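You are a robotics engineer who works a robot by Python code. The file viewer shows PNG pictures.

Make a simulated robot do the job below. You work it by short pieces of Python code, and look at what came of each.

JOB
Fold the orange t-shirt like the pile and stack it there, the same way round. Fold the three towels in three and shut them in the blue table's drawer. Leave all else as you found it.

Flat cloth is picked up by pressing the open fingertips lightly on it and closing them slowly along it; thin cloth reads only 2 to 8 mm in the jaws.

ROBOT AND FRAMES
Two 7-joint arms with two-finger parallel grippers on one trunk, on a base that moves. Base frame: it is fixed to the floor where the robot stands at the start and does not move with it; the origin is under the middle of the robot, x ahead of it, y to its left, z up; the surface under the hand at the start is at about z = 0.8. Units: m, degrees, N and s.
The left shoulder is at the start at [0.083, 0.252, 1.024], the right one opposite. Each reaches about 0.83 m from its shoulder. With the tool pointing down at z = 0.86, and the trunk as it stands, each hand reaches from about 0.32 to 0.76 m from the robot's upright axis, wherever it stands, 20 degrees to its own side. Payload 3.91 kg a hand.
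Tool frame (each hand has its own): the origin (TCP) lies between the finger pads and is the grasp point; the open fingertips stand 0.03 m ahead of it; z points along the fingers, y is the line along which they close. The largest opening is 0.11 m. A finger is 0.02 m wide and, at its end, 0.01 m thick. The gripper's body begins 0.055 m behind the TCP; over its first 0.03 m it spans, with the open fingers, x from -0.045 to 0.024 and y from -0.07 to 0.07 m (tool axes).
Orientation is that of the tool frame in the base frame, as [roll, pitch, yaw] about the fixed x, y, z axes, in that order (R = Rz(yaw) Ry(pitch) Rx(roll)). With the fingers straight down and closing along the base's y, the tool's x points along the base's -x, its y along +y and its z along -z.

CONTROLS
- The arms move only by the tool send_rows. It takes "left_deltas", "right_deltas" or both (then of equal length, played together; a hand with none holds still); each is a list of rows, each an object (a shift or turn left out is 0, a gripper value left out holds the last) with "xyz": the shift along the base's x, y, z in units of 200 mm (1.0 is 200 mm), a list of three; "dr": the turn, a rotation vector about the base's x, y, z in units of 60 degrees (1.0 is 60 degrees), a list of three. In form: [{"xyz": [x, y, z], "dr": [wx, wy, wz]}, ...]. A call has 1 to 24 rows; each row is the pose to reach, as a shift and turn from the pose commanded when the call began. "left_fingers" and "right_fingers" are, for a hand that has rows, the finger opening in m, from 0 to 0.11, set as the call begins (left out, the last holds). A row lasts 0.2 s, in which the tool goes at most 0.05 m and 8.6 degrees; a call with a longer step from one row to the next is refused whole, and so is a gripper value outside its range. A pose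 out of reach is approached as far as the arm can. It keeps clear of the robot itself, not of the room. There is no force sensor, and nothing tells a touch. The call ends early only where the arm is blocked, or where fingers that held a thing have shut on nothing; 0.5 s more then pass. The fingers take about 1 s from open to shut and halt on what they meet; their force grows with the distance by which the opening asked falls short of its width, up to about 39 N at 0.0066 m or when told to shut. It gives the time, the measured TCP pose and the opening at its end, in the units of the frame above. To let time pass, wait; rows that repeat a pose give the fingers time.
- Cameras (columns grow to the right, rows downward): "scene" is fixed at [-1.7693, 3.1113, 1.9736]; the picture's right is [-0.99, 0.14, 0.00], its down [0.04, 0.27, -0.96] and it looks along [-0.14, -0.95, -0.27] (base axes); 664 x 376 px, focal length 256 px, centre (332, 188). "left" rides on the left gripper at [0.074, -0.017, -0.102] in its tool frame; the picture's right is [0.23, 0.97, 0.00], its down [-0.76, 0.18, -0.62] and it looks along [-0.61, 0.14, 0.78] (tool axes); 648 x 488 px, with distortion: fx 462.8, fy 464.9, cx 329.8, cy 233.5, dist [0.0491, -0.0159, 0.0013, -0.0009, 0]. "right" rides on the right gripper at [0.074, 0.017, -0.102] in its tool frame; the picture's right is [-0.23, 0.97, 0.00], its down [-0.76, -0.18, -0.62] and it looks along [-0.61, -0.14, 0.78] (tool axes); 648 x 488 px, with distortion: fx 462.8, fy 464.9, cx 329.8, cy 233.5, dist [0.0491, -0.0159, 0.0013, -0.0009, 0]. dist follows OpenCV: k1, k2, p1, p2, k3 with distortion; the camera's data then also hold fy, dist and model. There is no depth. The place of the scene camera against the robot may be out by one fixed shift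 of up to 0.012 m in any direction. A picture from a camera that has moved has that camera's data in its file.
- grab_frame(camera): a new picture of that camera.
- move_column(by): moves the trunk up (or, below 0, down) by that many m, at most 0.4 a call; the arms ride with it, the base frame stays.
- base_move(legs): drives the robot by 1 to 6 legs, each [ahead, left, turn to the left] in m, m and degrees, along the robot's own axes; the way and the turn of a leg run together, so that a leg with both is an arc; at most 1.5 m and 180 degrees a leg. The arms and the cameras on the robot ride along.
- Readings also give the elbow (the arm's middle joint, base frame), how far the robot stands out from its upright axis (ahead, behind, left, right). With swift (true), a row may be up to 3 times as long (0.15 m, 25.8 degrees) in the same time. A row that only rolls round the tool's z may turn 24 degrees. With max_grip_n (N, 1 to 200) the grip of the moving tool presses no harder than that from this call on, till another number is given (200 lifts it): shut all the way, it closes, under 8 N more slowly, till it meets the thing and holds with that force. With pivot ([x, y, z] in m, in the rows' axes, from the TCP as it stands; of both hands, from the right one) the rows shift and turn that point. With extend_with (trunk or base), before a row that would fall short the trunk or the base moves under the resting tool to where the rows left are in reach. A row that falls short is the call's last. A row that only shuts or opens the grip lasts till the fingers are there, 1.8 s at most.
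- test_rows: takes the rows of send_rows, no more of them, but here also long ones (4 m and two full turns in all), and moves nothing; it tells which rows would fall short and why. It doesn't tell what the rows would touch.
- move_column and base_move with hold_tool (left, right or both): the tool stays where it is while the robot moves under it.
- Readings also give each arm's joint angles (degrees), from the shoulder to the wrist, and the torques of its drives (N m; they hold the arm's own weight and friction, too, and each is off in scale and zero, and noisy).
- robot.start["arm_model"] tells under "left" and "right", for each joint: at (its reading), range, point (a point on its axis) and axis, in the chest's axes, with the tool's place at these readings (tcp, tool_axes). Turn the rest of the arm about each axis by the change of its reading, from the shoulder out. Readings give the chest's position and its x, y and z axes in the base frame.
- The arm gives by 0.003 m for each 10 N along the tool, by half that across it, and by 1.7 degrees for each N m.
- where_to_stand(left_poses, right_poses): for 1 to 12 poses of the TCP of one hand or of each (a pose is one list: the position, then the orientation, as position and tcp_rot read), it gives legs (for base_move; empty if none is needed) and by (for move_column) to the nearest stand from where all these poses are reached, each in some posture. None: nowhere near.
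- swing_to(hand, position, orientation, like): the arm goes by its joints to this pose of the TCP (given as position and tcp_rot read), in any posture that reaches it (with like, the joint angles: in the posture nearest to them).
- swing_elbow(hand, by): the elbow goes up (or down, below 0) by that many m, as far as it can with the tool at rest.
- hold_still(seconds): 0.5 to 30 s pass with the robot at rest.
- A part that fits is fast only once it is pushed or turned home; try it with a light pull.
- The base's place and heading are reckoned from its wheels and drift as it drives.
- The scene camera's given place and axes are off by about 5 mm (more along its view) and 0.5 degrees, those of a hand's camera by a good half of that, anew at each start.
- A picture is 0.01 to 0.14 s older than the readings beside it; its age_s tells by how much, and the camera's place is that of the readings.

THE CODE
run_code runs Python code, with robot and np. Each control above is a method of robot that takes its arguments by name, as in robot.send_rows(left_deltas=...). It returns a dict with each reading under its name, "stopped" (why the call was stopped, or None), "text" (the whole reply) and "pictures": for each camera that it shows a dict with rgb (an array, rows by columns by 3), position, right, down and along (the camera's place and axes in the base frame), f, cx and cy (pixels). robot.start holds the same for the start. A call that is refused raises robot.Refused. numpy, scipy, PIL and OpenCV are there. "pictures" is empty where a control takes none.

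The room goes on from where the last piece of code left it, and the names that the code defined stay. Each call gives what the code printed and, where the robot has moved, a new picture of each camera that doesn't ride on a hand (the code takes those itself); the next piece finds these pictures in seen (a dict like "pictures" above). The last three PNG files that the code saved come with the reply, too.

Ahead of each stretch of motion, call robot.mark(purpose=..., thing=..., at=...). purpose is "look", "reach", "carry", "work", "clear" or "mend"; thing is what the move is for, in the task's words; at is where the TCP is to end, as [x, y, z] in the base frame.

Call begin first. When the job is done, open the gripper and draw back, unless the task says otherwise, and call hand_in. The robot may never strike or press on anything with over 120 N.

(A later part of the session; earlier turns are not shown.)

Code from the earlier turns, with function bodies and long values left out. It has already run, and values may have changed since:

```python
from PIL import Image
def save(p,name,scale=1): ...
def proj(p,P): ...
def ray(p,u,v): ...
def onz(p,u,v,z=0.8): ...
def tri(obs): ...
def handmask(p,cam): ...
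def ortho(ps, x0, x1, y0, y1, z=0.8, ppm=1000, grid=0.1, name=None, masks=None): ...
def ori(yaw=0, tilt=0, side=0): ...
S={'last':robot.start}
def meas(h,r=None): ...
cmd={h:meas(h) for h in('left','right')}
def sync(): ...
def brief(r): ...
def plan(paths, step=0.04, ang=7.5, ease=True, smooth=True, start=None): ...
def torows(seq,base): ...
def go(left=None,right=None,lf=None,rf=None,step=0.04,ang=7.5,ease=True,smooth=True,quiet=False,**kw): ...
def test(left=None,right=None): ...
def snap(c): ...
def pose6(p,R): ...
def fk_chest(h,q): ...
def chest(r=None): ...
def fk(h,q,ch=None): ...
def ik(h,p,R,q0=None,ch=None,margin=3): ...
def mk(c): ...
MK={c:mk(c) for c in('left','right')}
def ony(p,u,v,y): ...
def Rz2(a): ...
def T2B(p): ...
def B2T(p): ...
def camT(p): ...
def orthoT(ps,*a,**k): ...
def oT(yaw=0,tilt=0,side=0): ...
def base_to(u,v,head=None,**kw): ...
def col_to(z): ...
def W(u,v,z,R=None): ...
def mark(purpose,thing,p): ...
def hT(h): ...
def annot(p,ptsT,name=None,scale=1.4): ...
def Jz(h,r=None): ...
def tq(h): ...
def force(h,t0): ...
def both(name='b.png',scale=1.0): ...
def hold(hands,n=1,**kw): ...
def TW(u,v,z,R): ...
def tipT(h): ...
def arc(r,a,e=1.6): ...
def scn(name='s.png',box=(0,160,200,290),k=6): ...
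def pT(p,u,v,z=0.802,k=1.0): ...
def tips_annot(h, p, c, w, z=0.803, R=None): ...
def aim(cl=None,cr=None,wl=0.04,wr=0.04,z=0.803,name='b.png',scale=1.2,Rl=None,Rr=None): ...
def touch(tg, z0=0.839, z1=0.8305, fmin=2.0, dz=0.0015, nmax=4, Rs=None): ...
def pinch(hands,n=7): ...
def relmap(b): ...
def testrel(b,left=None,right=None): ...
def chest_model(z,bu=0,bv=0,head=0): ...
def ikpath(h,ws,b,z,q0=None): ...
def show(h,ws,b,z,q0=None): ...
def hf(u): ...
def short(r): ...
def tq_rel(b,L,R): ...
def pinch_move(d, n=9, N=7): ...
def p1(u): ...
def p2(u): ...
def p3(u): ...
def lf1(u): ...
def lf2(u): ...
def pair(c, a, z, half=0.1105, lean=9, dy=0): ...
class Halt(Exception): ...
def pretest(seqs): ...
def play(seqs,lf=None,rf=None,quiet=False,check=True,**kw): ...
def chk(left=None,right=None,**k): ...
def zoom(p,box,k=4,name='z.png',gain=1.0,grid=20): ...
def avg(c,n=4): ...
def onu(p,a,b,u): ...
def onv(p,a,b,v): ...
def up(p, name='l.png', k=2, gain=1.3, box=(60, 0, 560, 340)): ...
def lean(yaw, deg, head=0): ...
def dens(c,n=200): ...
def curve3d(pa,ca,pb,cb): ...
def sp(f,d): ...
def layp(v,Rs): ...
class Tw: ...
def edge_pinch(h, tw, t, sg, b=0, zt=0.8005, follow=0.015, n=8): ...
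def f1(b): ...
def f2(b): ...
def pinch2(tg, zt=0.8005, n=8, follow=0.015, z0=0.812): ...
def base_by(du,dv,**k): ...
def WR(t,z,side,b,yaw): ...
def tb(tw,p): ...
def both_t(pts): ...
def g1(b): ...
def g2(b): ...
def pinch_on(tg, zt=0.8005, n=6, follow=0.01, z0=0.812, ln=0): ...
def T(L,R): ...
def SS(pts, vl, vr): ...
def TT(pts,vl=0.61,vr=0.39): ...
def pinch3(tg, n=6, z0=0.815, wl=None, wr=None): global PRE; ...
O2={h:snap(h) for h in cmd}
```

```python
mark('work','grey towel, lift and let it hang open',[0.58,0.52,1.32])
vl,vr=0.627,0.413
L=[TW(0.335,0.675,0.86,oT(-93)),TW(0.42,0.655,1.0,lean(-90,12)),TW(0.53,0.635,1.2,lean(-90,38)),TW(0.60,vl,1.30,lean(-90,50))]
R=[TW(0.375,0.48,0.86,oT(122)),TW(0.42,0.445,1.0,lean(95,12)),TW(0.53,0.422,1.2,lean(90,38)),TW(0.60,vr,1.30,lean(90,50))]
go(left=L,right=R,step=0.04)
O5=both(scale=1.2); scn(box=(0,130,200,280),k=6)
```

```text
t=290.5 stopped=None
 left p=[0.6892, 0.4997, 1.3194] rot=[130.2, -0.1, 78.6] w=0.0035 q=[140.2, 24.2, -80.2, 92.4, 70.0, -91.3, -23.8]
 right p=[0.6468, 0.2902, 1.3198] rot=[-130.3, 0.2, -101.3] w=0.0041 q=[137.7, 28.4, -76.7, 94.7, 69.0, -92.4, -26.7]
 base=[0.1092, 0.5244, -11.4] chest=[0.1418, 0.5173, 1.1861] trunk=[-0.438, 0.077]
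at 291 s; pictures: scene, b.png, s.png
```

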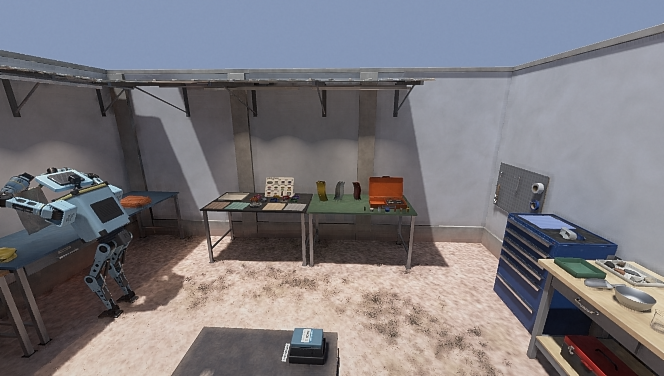

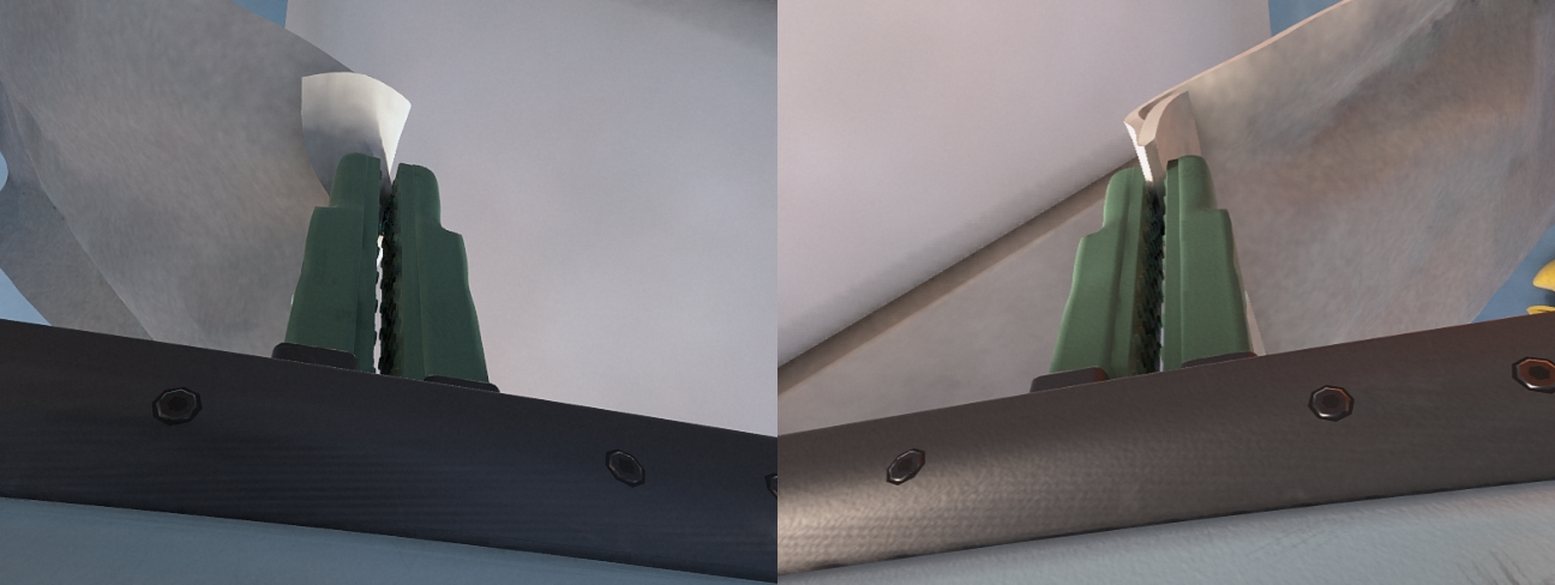

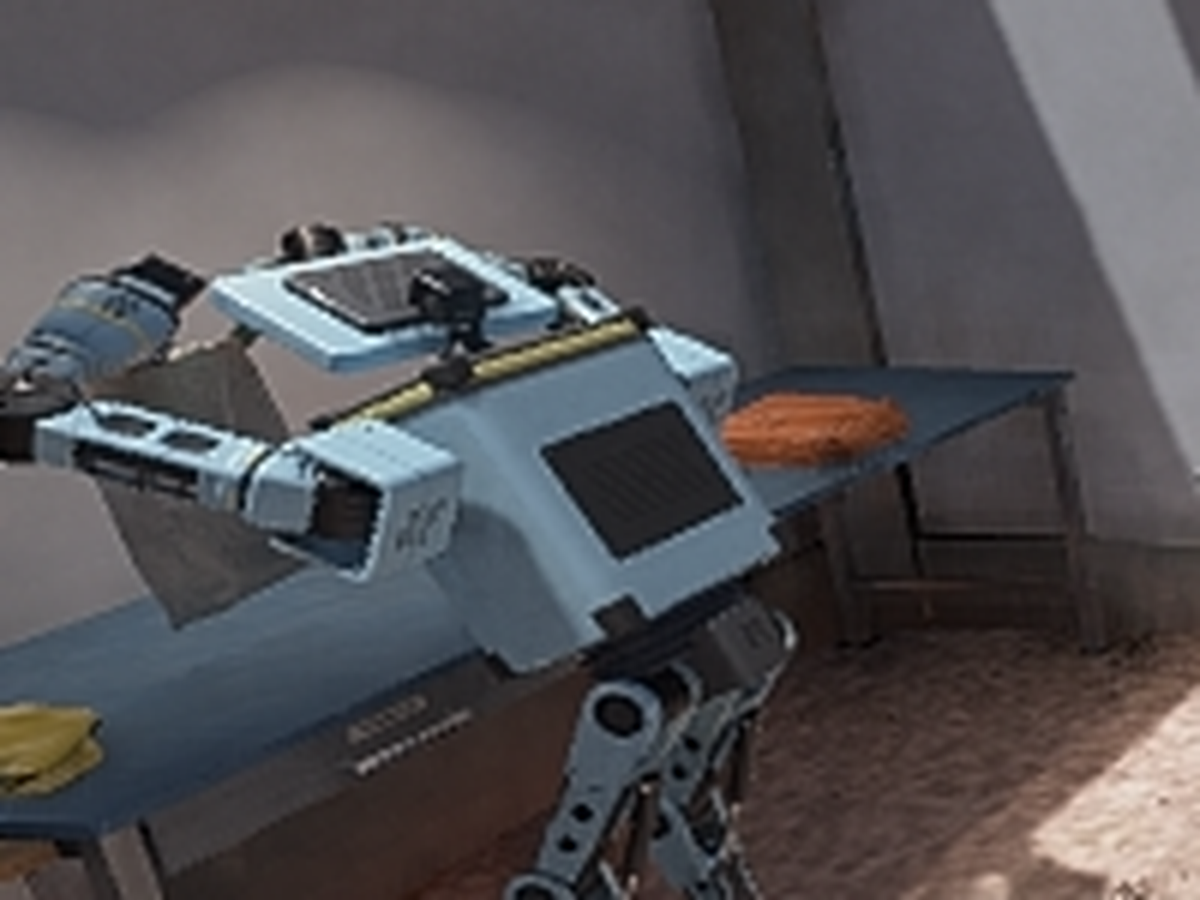

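```python
sc=avg('scene',6); scT=camT(sc)
zoom(sc,(0,175,80,250),k=12,name='z.png',gain=1.5,grid=10)
for P in [(0.60,0.627,1.30),(0.60,0.413,1.30),(0.60,0.655,0.88),(0.60,0.385,0.88),(0.245,1.07,0.8)]:
    print(P,proj(scT,np.array(P)).round(1))
print(onv(scT,29.2,234.7,0.655),onu(scT,29.2,234.7,0.60))
```

```text
(0.6, 0.627, 1.3) [ 23.1 192.2]
(0.6, 0.413, 1.3) [ 49.3 186. ]
(0.6, 0.655, 0.88) [ 34.  235.4]
(0.6, 0.385, 0.88) [ 64.3 223.9]
(0.245, 1.07, 0.8) [ 17.4 269.3]
[0.647 0.655 0.887] [0.6   0.687 0.904]
at 294 s; pictures: z.png
```

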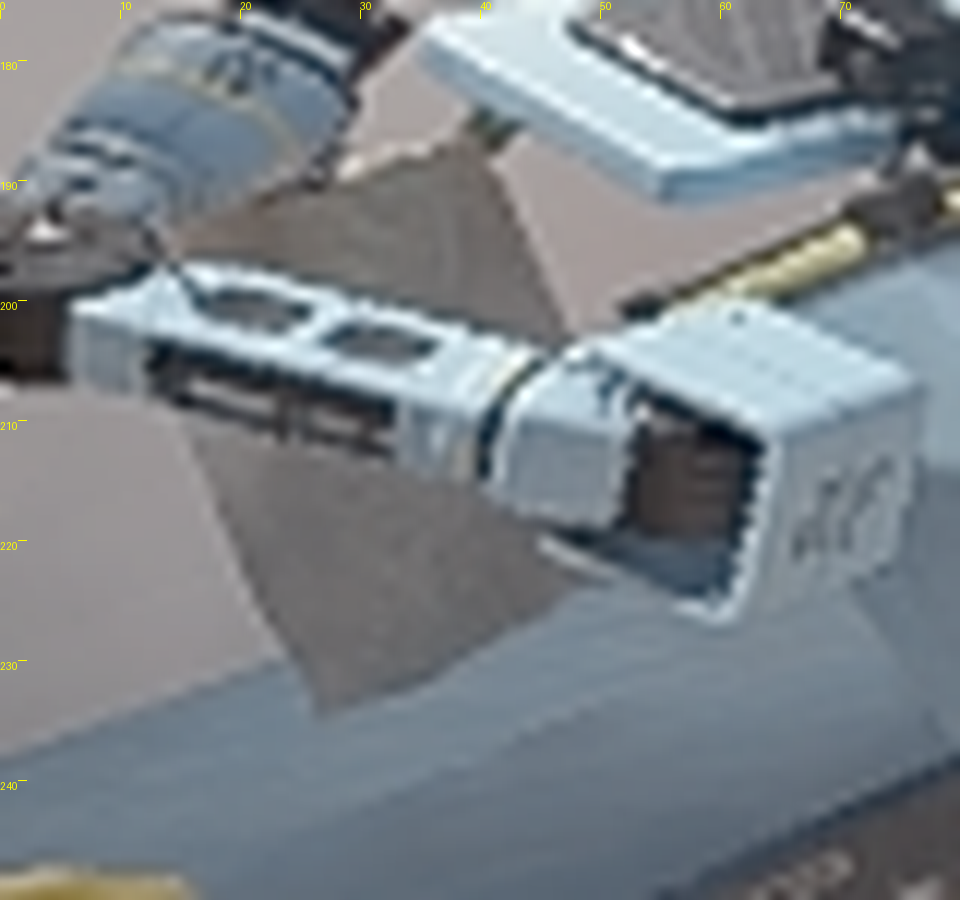

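```python
mark('work','grey towel, lay it out flat',[0.47,0.52,1.04])
d=SS([(0.675,1.255,50),(0.685,1.21,50),(0.64,1.165,48),(0.55,1.09,42),(0.465,1.02,36)],vl,vr)
go(**d,step=0.03)
O6={h:avg(h,2) for h in cmd}
Image.fromarray(np.hstack([O6['left']['rgb'],O6['right']['rgb']])).resize((1555,586)).save('b.png')
a=orthoT([O6['left']],0.35,0.8,0.3,0.75,0.803,1400,0.05,None,masks=[MK['left']])
b=orthoT([O6['right']],0.35,0.8,0.3,0.75,0.803,1400,0.05,None,masks=[MK['right']])
Image.fromarray(np.hstack([np.array(a),np.array(b)])).save('o.png')
```

```text
t=297.7 stopped=None
 left p=[0.562, 0.5256, 1.0441] rot=[144.0, -0.1, 78.5] w=0.0035 q=[119.2, 31.3, -92.7, 130.5, 59.4, -92.8, 9.1]
 right p=[0.5194, 0.3157, 1.0443] rot=[-143.7, 0.2, -101.2] w=0.0041 q=[115.8, 37.7, -89.5, 133.6, 57.5, -93.1, 4.7]
 base=[0.1092, 0.5244, -11.4] chest=[0.1419, 0.5175, 1.186] trunk=[-0.438, 0.077]
at 298 s; pictures: scene, b.png, o.png
```

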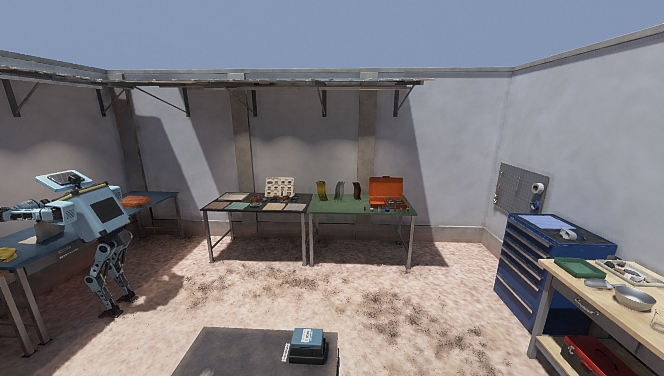

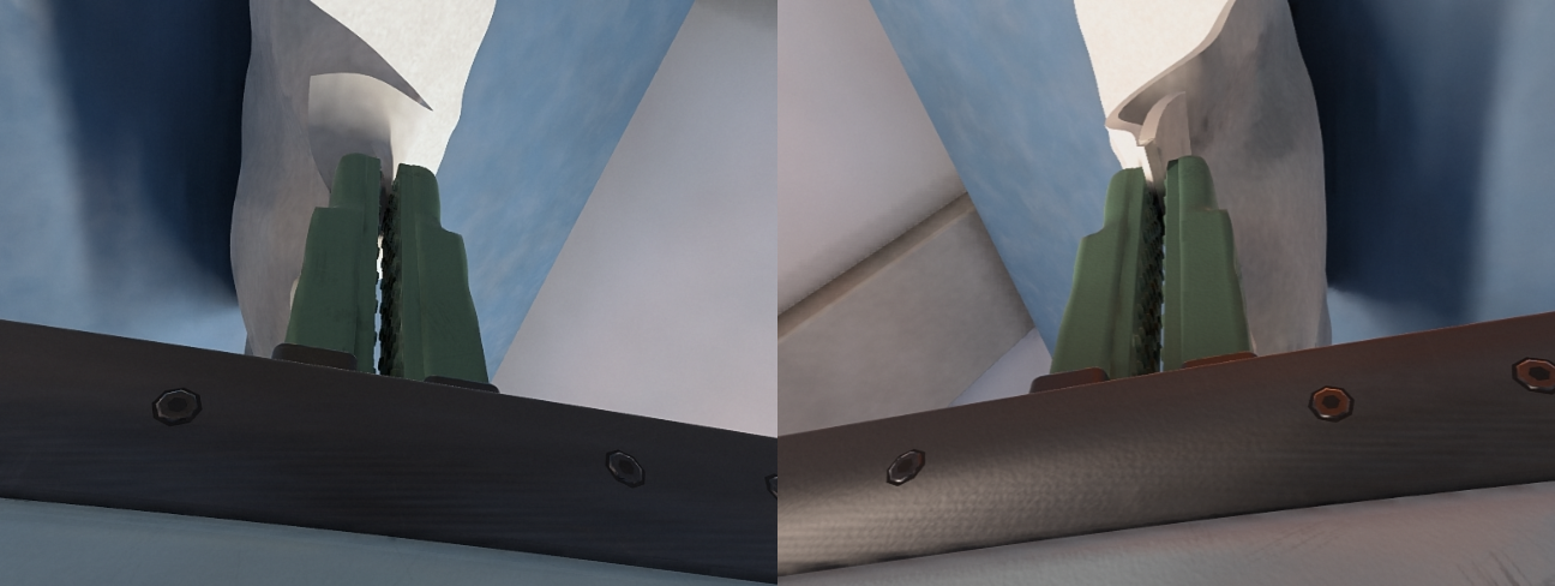

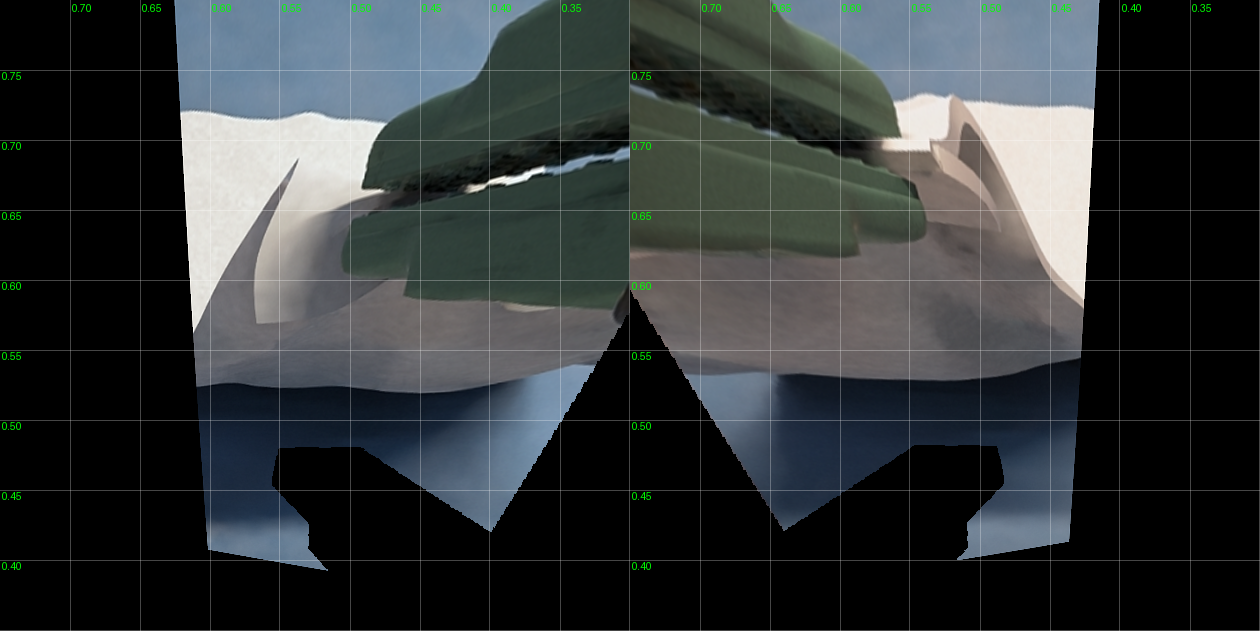

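```python
mark('work','grey towel, lay it out flat',[0.345,0.52,1.0])
d=SS([(0.40,1.0,26),(0.345,0.985,16)],vl,vr)
go(**d,step=0.03)
def look2(u0=0.3,u1=0.8,v0=0.3,v1=0.75,z=0.803,ppm=1400):
    P={h:avg(h,2) for h in cmd}
    Image.fromarray(np.hstack([P['left']['rgb'][:360],P['right']['rgb'][:360]])).resize((1555,432)).save('b.png')
    a=orthoT([P['left']],u0,u1,v0,v1,z,ppm,0.05,None,masks=[MK['left']])
    b=orthoT([P['right']],u0,u1,v0,v1,z,ppm,0.05,None,masks=[MK['right']])
    Image.fromarray(np.hstack([np.array(a),np.array(b)])).save('o.png'); return P
O7=look2()
```

```text
t=299.3 stopped=None
 left p=[0.4536, 0.5474, 1.0138] rot=[163.9, 0.2, 78.4] w=0.0032 q=[115.5, 30.0, -88.7, 139.5, 78.6, -94.9, 18.9]
 right p=[0.4108, 0.3377, 1.0135] rot=[-164.1, 0.1, -101.3] w=0.0041 q=[112.9, 36.4, -86.1, 142.5, 78.1, -96.4, 14.8]
 base=[0.1092, 0.5244, -11.4] chest=[0.1418, 0.5172, 1.186] trunk=[-0.438, 0.077]
at 299 s; pictures: scene, b.png, o.png
```

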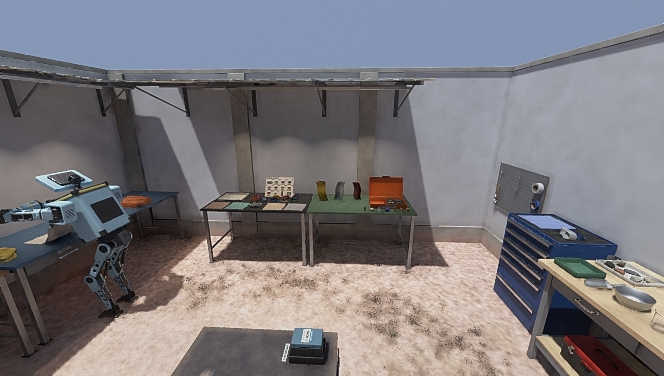

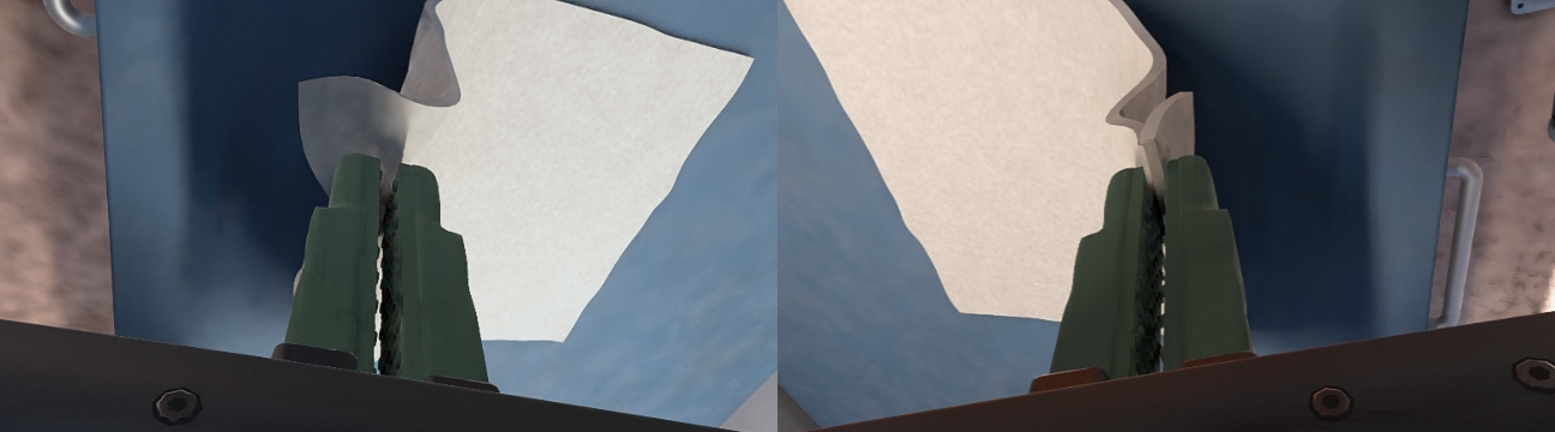

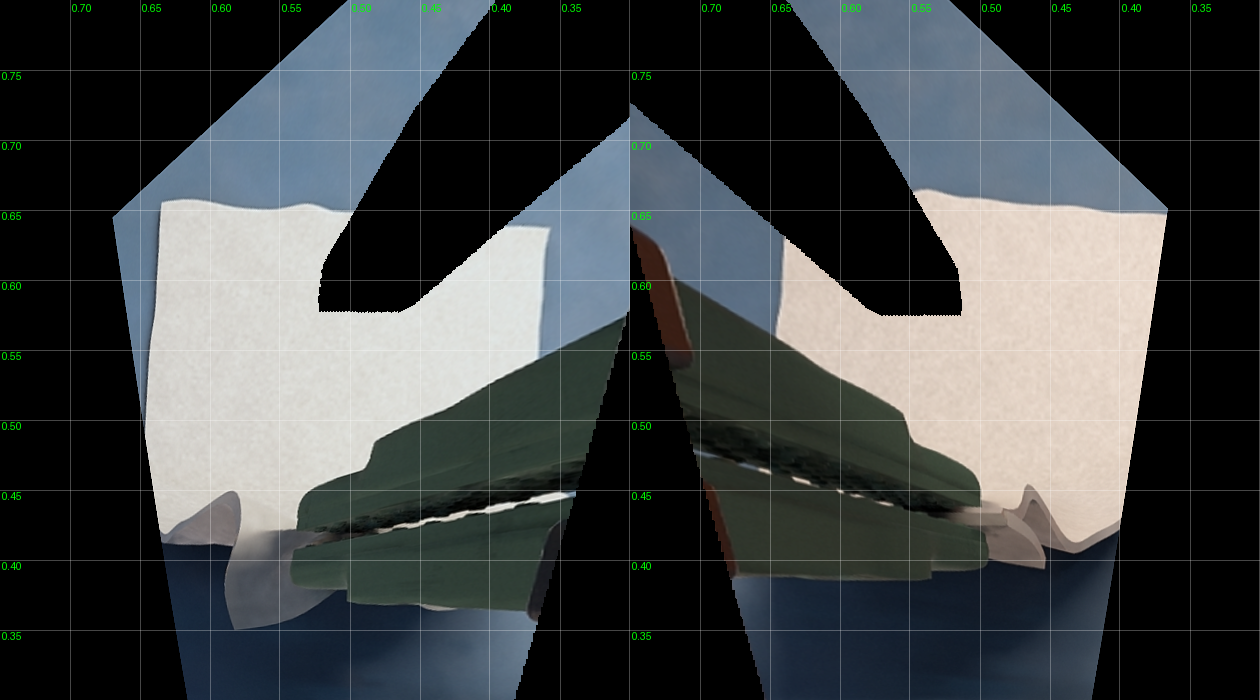

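```python
def SS2(pts,yaw=0):
    # pts: ((ul,vl),(ur,vr),ztip,lean forward)
    return dict(left=[TW(*a,z,lean(-90+yaw,l,yaw)) for a,b,z,l in pts],right=[TW(*b,z,lean(90+yaw,l,yaw)) for a,b,z,l in pts])
mark('work','grey towel, first fold',[0.45,0.51,0.855])
d=SS2([((0.355,0.627),(0.345,0.411),0.935,4),((0.385,0.626),(0.365,0.409),0.893,-12),((0.425,0.624),(0.40,0.406),0.86,-27),((0.449,0.622),(0.421,0.404),0.835,-36)],yaw=-4)
go(**d,step=0.025)
O8=look2(0.22,0.67,0.28,0.73,0.806)
```

```text
t=301.8 stopped=None
 left p=[0.5793, 0.5153, 0.8597] rot=[-143.9, 0.1, 74.4] w=0.0032 q=[96.5, 12.8, -93.5, 63.7, 105.9, -101.4, -41.9]
 right p=[0.5094, 0.308, 0.8592] rot=[144.2, 0.0, -105.5] w=0.0041 q=[93.8, 25.3, -90.1, 78.4, 105.3, -98.2, -32.3]
 base=[0.1092, 0.5244, -11.4] chest=[0.1414, 0.5175, 1.1871] trunk=[-0.438, 0.077]
at 302 s; pictures: scene, b.png, o.png
```

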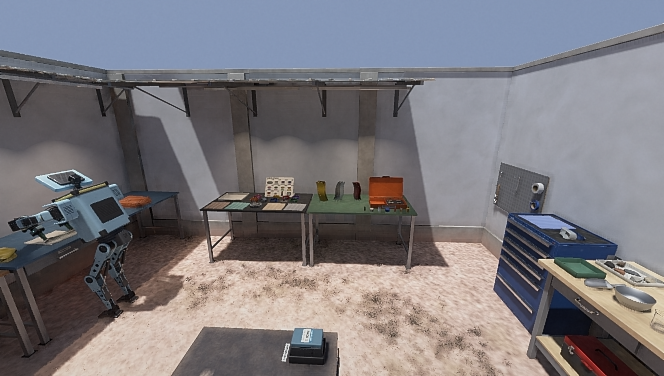

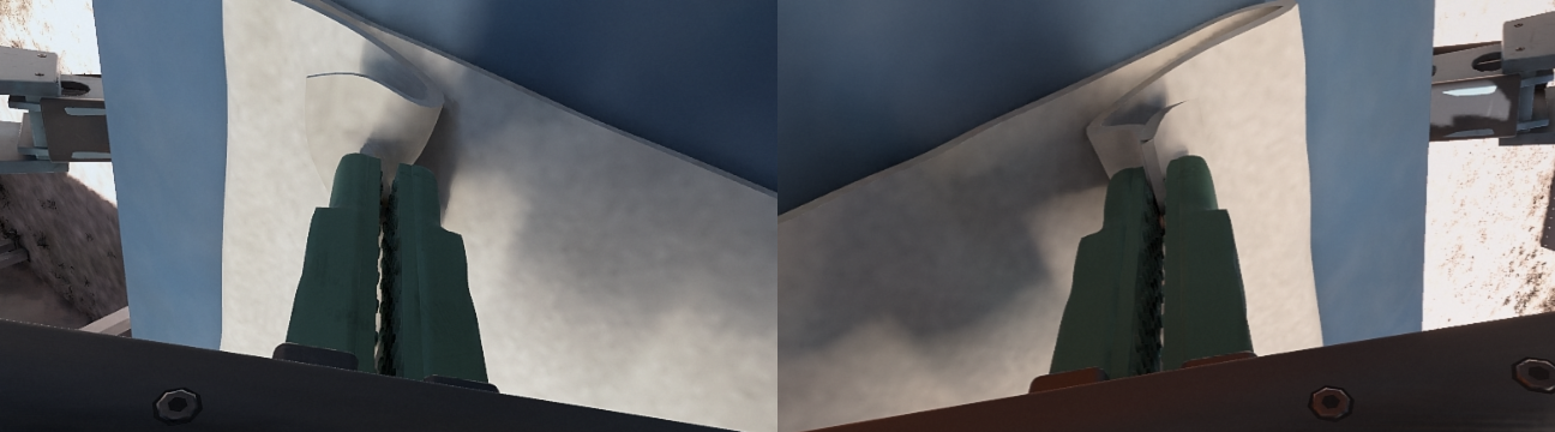

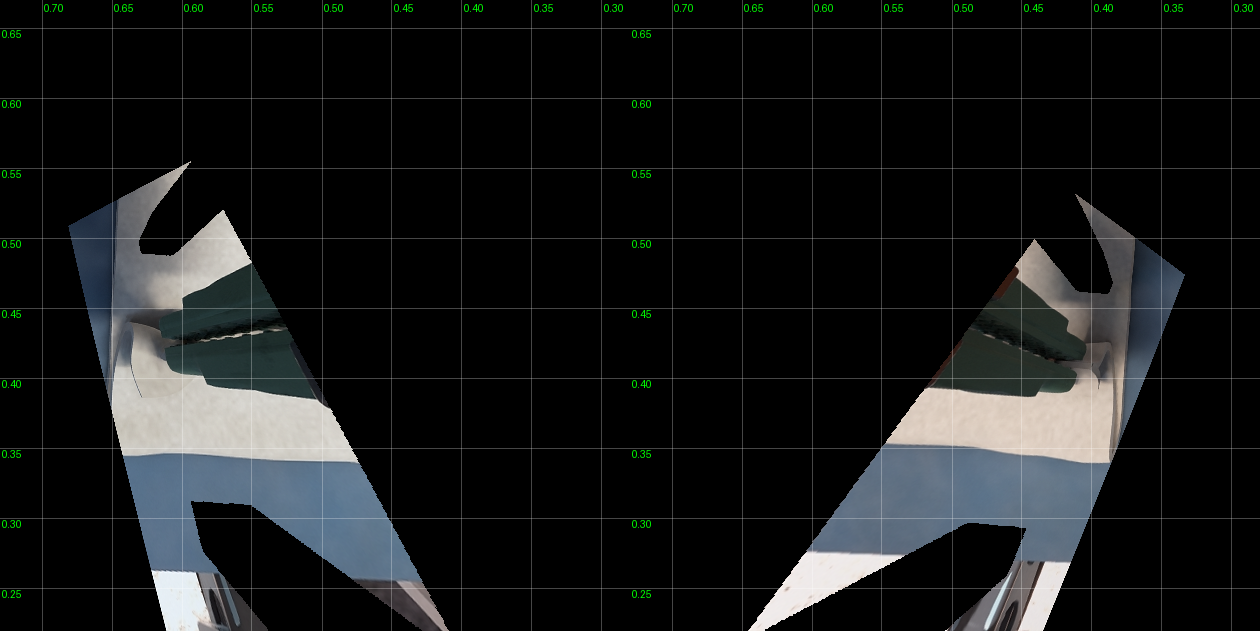

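```python
d=SS2([((0.454,0.622),(0.426,0.404),0.828,-36)],yaw=-4); go(**d,quiet=True)
mark('clear','grey towel, let go of the first flap',[0.53,0.51,0.9])
hold(['left','right'],1,lf=0.024,rf=0.024,quiet=True)
O9a={h:snap(h) for h in cmd}
d=SS2([((0.475,0.621),(0.447,0.403),0.829,-34),((0.505,0.619),(0.48,0.401),0.84,-28),((0.545,0.616),(0.525,0.397),0.885,-16),((0.56,0.615),(0.545,0.395),0.93,-8)],yaw=-4)
go(**d,step=0.025)
O9=look2(0.3,0.75,0.28,0.73,0.806)
Image.fromarray(np.hstack([O9a['left']['rgb'][:360],O9a['right']['rgb'][:360]])).save('c.png')
```

```text
t=305.1 stopped=None
 left p=[0.6736, 0.4899, 0.9604] rot=[-172.1, -0.2, 74.5] w=0.0241 q=[109.8, 14.6, -91.2, 68.4, 94.3, -92.6, -40.1]
 right p=[0.616, 0.2777, 0.9601] rot=[172.1, 0.0, -105.3] w=0.0241 q=[108.3, 25.7, -89.0, 78.9, 93.2, -92.9, -33.0]
 base=[0.1092, 0.5244, -11.4] chest=[0.1419, 0.5173, 1.1865] trunk=[-0.438, 0.077]
at 305 s; pictures: scene, b.png, o.png, c.png
```

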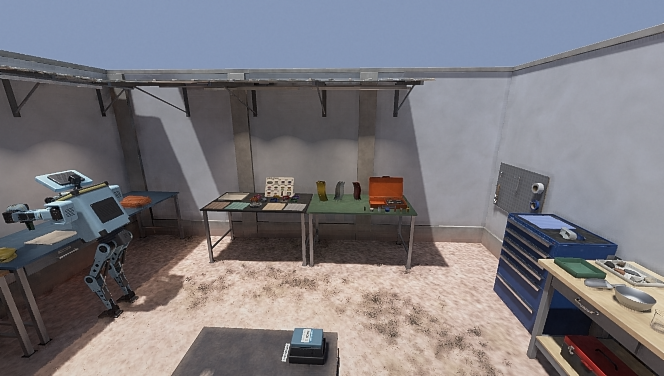

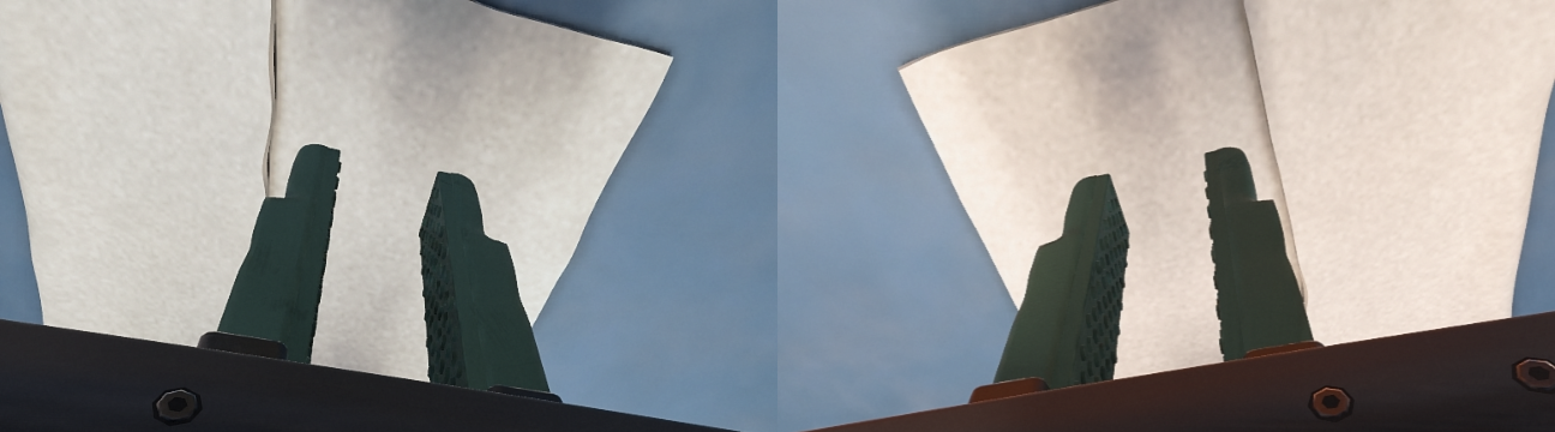

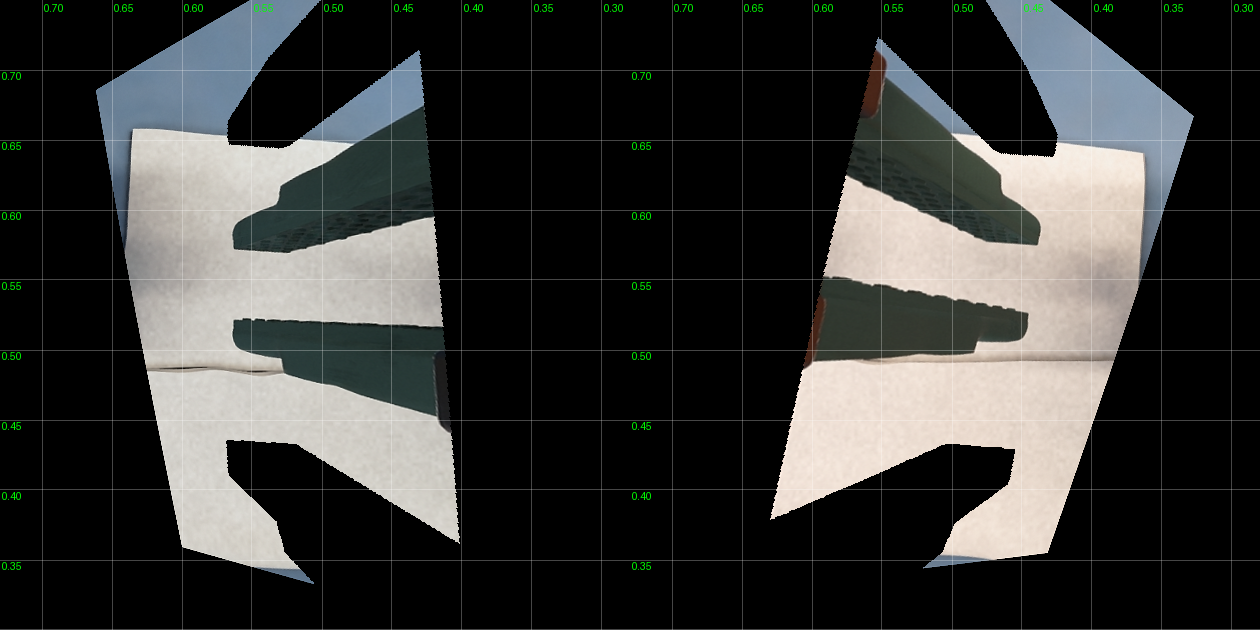

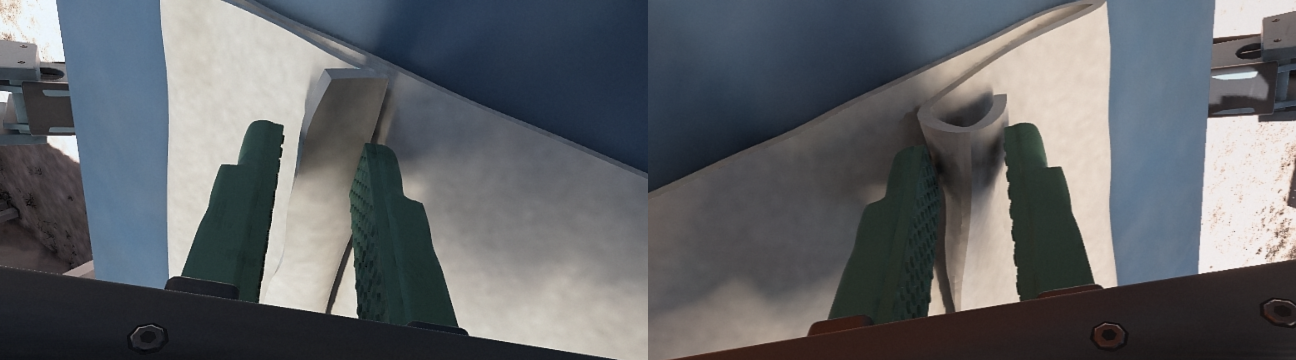

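```python
mark('reach','grey towel, far corners',[0.63,0.5,0.83])
cl=(0.637,0.611); cr=(0.620,0.388)
d=SS2([((0.62,0.612),(0.603,0.39),0.885,-2),(cl,cr,0.822,0)],yaw=-4)
go(**d,lf=0.032,rf=0.032,step=0.03)
O10=aim(cl,cr,0.032,0.032,scale=1.2)
```

```text
t=306.9 stopped=None
 left p=[0.7449, 0.4722, 0.852] rot=[-179.8, -0.2, 74.5] w=0.0322 q=[100.5, 2.1, -94.4, 38.7, 86.3, -78.1, -56.5]
 right p=[0.6838, 0.2572, 0.852] rot=[-179.9, 0.1, -105.2] w=0.0322 q=[99.8, 17.2, -92.6, 57.4, 83.2, -78.2, -45.2]
 base=[0.1092, 0.5244, -11.4] chest=[0.1416, 0.5174, 1.1869] trunk=[-0.438, 0.077]
at 307 s; pictures: scene, b.png
```

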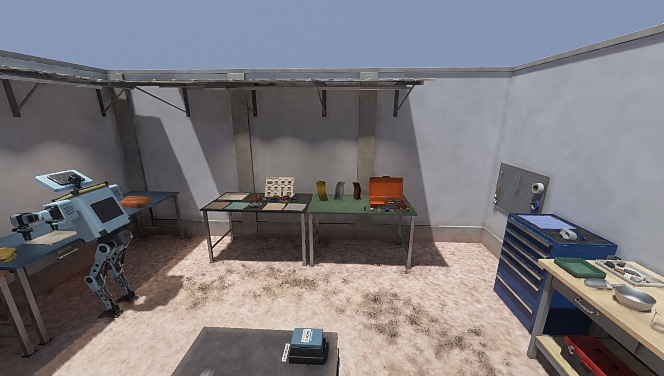

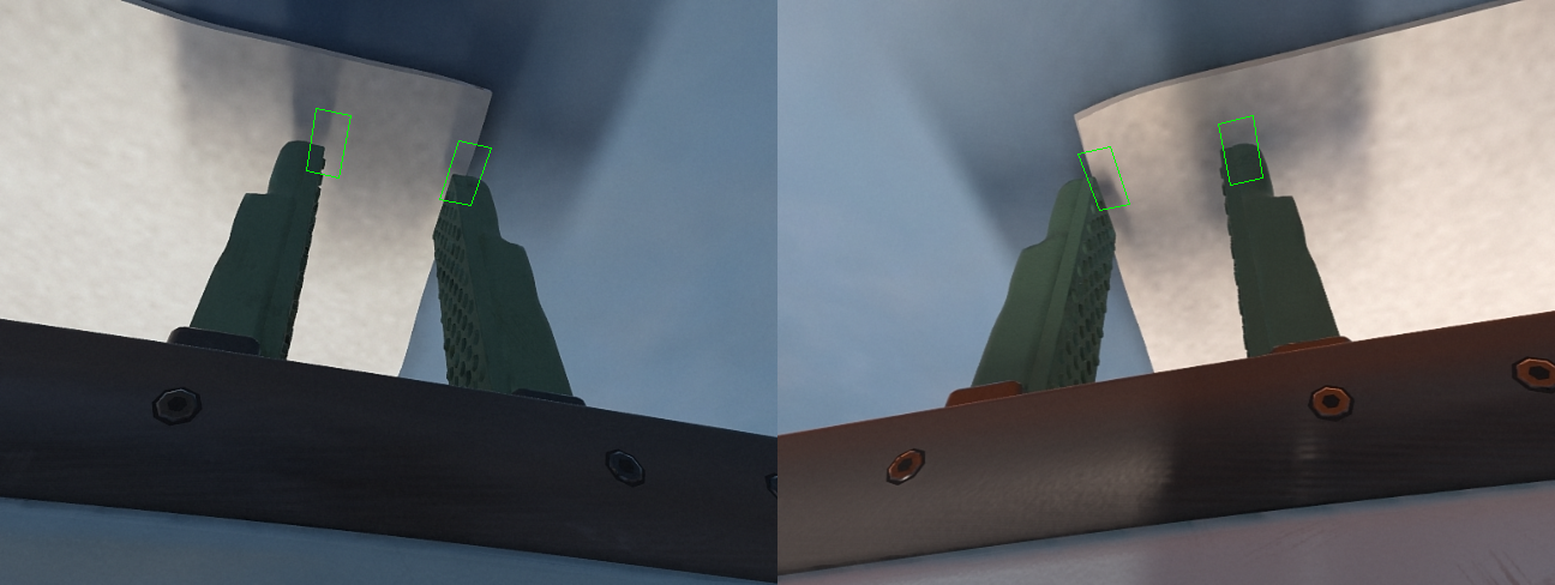

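```python
ok=pinch3({'left':((0.636,0.611),-94,1,0.8005,0.008,0,0),'right':((0.620,0.388),86,-1,0.8005,0.008,0,0)},z0=0.812)
if ok:
    mark('work','grey towel, second fold',[0.385,0.515,0.855])
    d=SS2([((0.615,0.612),(0.599,0.39),0.84,0),((0.567,0.616),(0.554,0.394),0.883,3),((0.508,0.62),(0.498,0.398),0.895,14),((0.448,0.624),(0.441,0.402),0.872,28),((0.406,0.627),(0.402,0.405),0.838,36)],yaw=-4)
    go(**d,step=0.025)
O11=look2(0.25,0.7,0.28,0.73,0.808)
```

```text
left lag 0.0012 (array([-3.4,  2. ,  3.5]), 1.3)
right lag 0.0018 (array([-4.7, -0.7,  5.5]), 2.6)
w [0.0, 0.009]
at 311 s; pictures: scene, b.png, o.png
```

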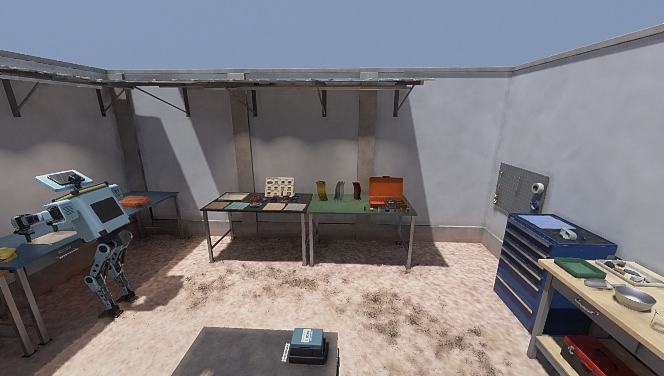

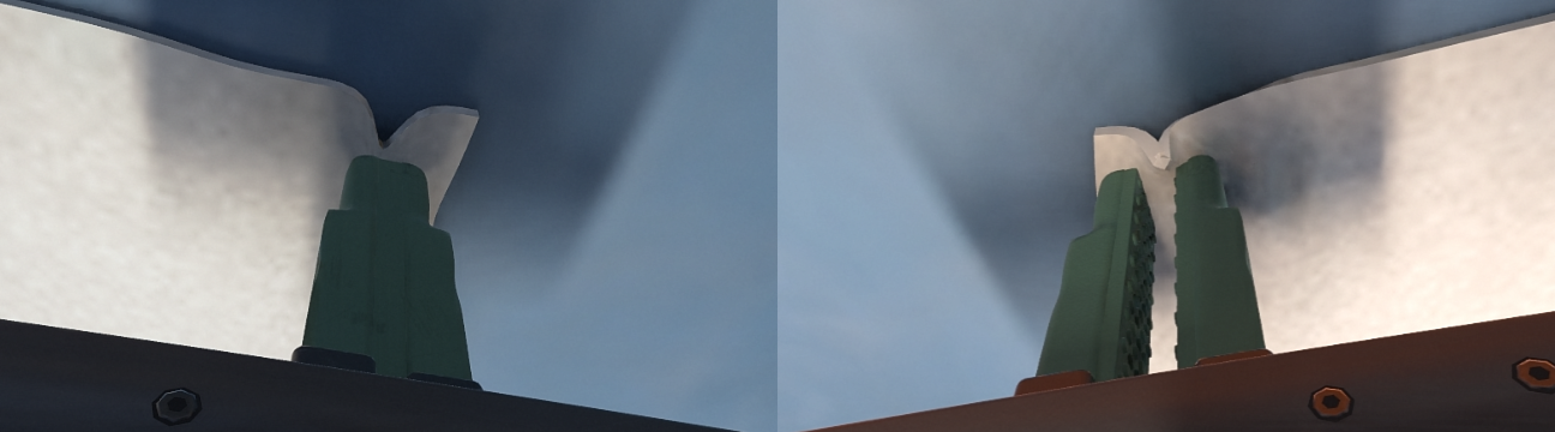

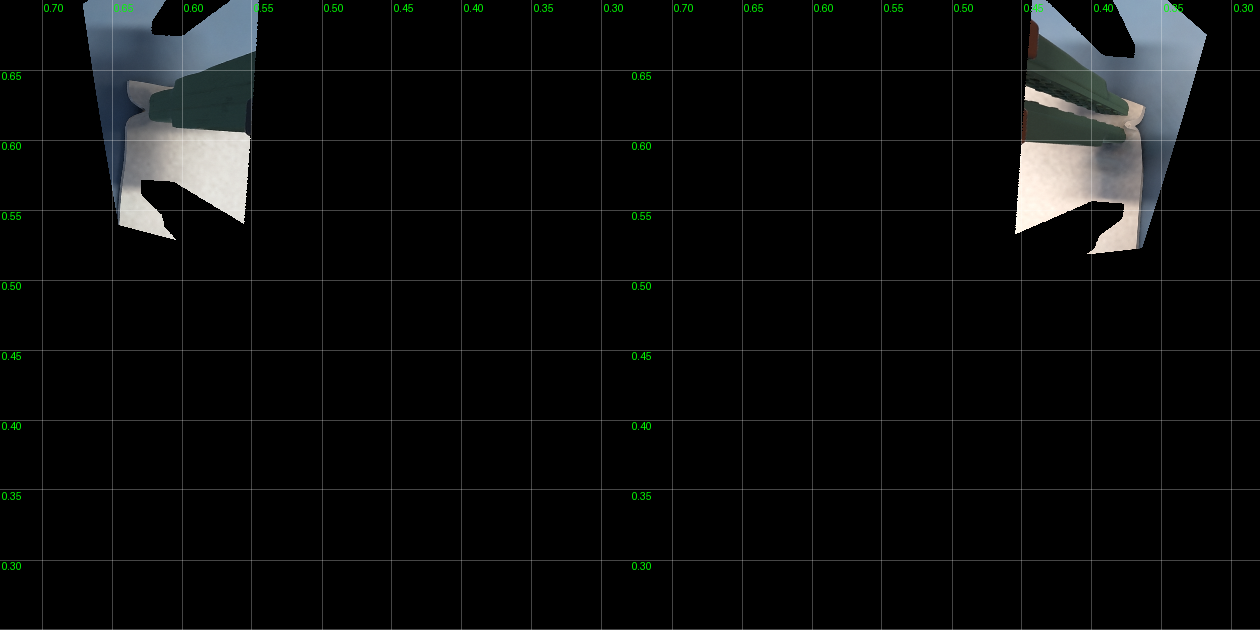

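```python
print(S['last']['text'][:600])
mark('mend','grey towel, far left corner',[0.628,0.611,0.845])
go(left=[TW(0.628,0.611,0.818,oT(-94))],right=[cmd['right']],quiet=True)
print(S['last']['left_grip_width'],S['last']['right_grip_width'])
O12=aim((0.63,0.611),None,0.036,scale=1.2)
Image.fromarray(np.hstack([PRE['left']['rgb'][:360],PRE['right']['rgb'][:360]])).save('c.png')
```

```text
time: 310.5
left_position: [0.7357, 0.4752, 0.8316]
left_tcp_rot: [179.8, -0.2, 74.7]
left_grip_width: 0.0
left_joint angles: [98.5, 3.7, -94.7, 42.3, 84.4, -76.2, -54.0]
left_joint torques: [18.33, 1.0, 4.87, 0.78, 0.11, -0.19, -0.11]
left_elbow: [0.5262, 0.688, 1.0981]
right_position: [0.677, 0.2596, 0.8326]
right_tcp_rot: [180.0, 0.4, -105.2]
right_grip_width: 0.009
right_joint angles: [97.8, 17.5, -92.5, 58.0, 82.0, -76.6, -44.6]
right_joint torques: [19.63, 0.37, 6.97, -1.01, -0.32, -0.17, -0.29]
right_elbow: [0.404, 0.134, 1.0959]
left joints allow a turn about the tool's z of: [110.0, -
0.0 0.0087
at 311 s; pictures: scene, b.png, c.png
```

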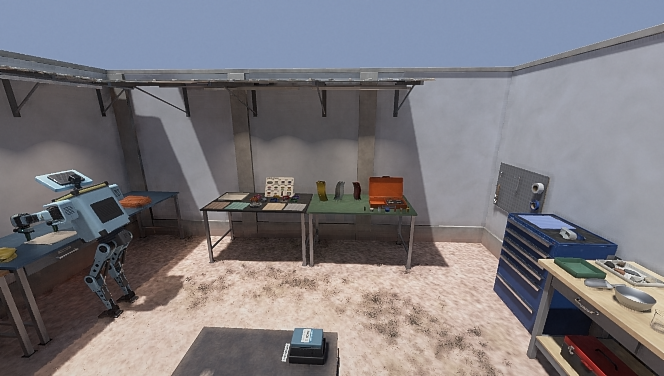

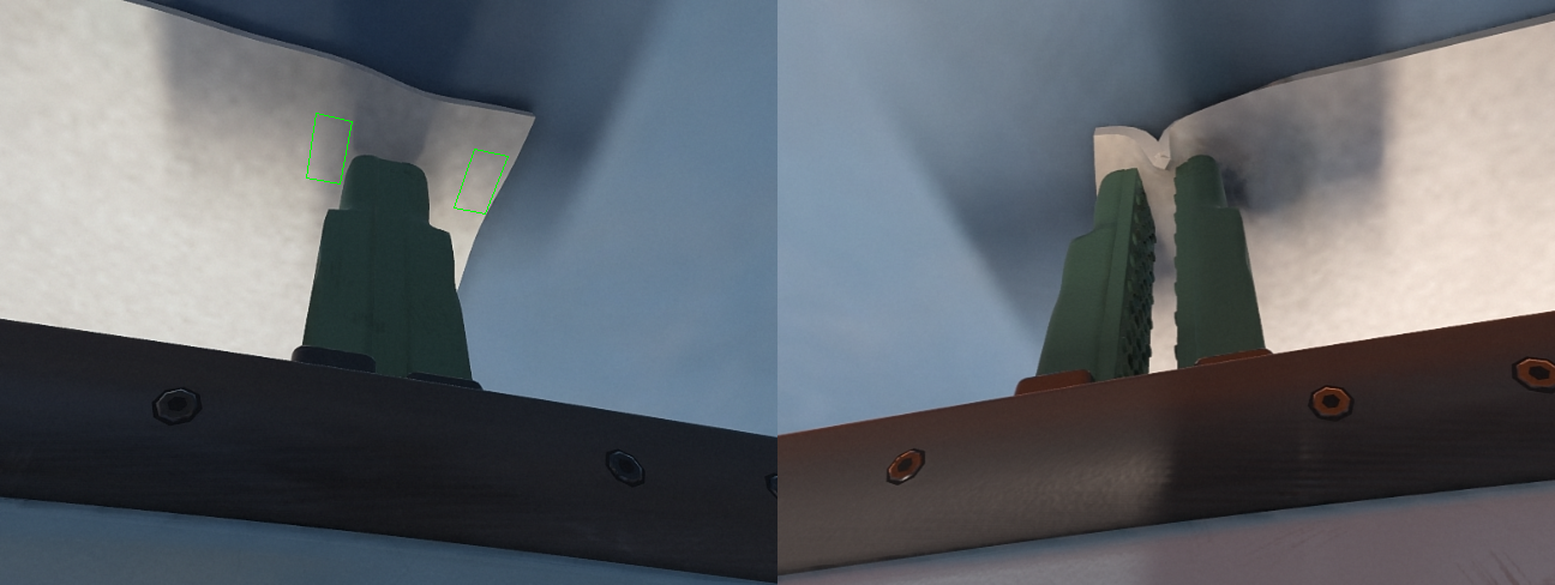

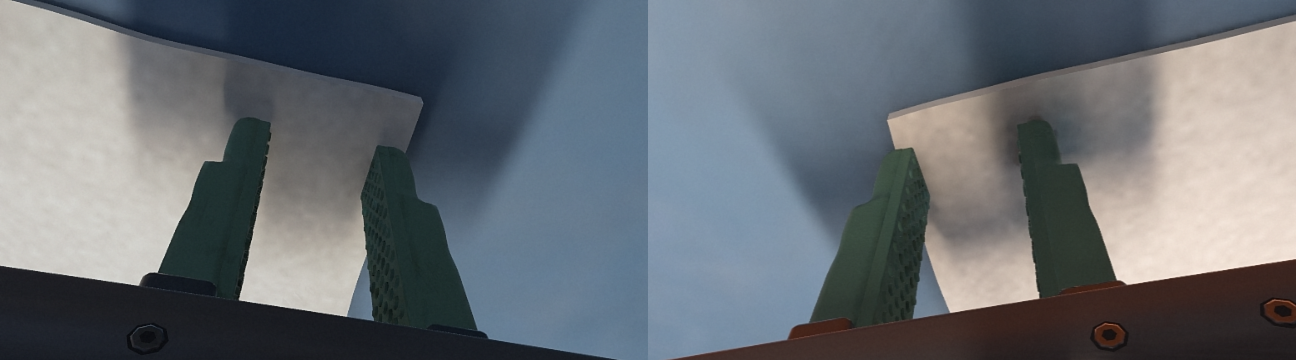

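```python
go(left=[TW(0.631,0.609,0.816,oT(-94))],lf=0.04,quiet=True)
ok=pinch3({'left':((0.631,0.609),-94,1,0.800,0.010,0,0)},z0=0.812)
if ok:
    mark('work','grey towel, second fold',[0.39,0.515,0.855])
    d=SS2([((0.608,0.61),(0.599,0.39),0.84,0),((0.563,0.614),(0.554,0.394),0.88,3),((0.508,0.618),(0.498,0.398),0.892,14),((0.452,0.622),(0.441,0.402),0.87,28),((0.413,0.625),(0.402,0.405),0.838,36)],yaw=-4)
    go(**d,step=0.025)
O11=look2(0.25,0.7,0.28,0.73,0.808)
```

```text
left lag 0.0015 (array([-6.9,  4.7,  7.6]), 2.8)
w [0.0041]
t=318.1 stopped=None
 left p=[0.5114, 0.5348, 0.8628] rot=[143.9, 0.0, 74.5] w=0.0041 q=[100.6, 28.6, -113.3, 131.4, 27.5, -87.3, 19.7]
 right p=[0.4571, 0.3217, 0.862] rot=[-144.1, 0.1, -105.4] w=0.0043 q=[95.5, 34.5, -109.7, 135.0, 25.3, -93.3, 21.5]
 base=[0.1092, 0.5244, -11.4] chest=[0.1423, 0.5171, 1.1852] trunk=[-0.438, 0.077]
at 318 s; pictures: scene, b.png, o.png
```

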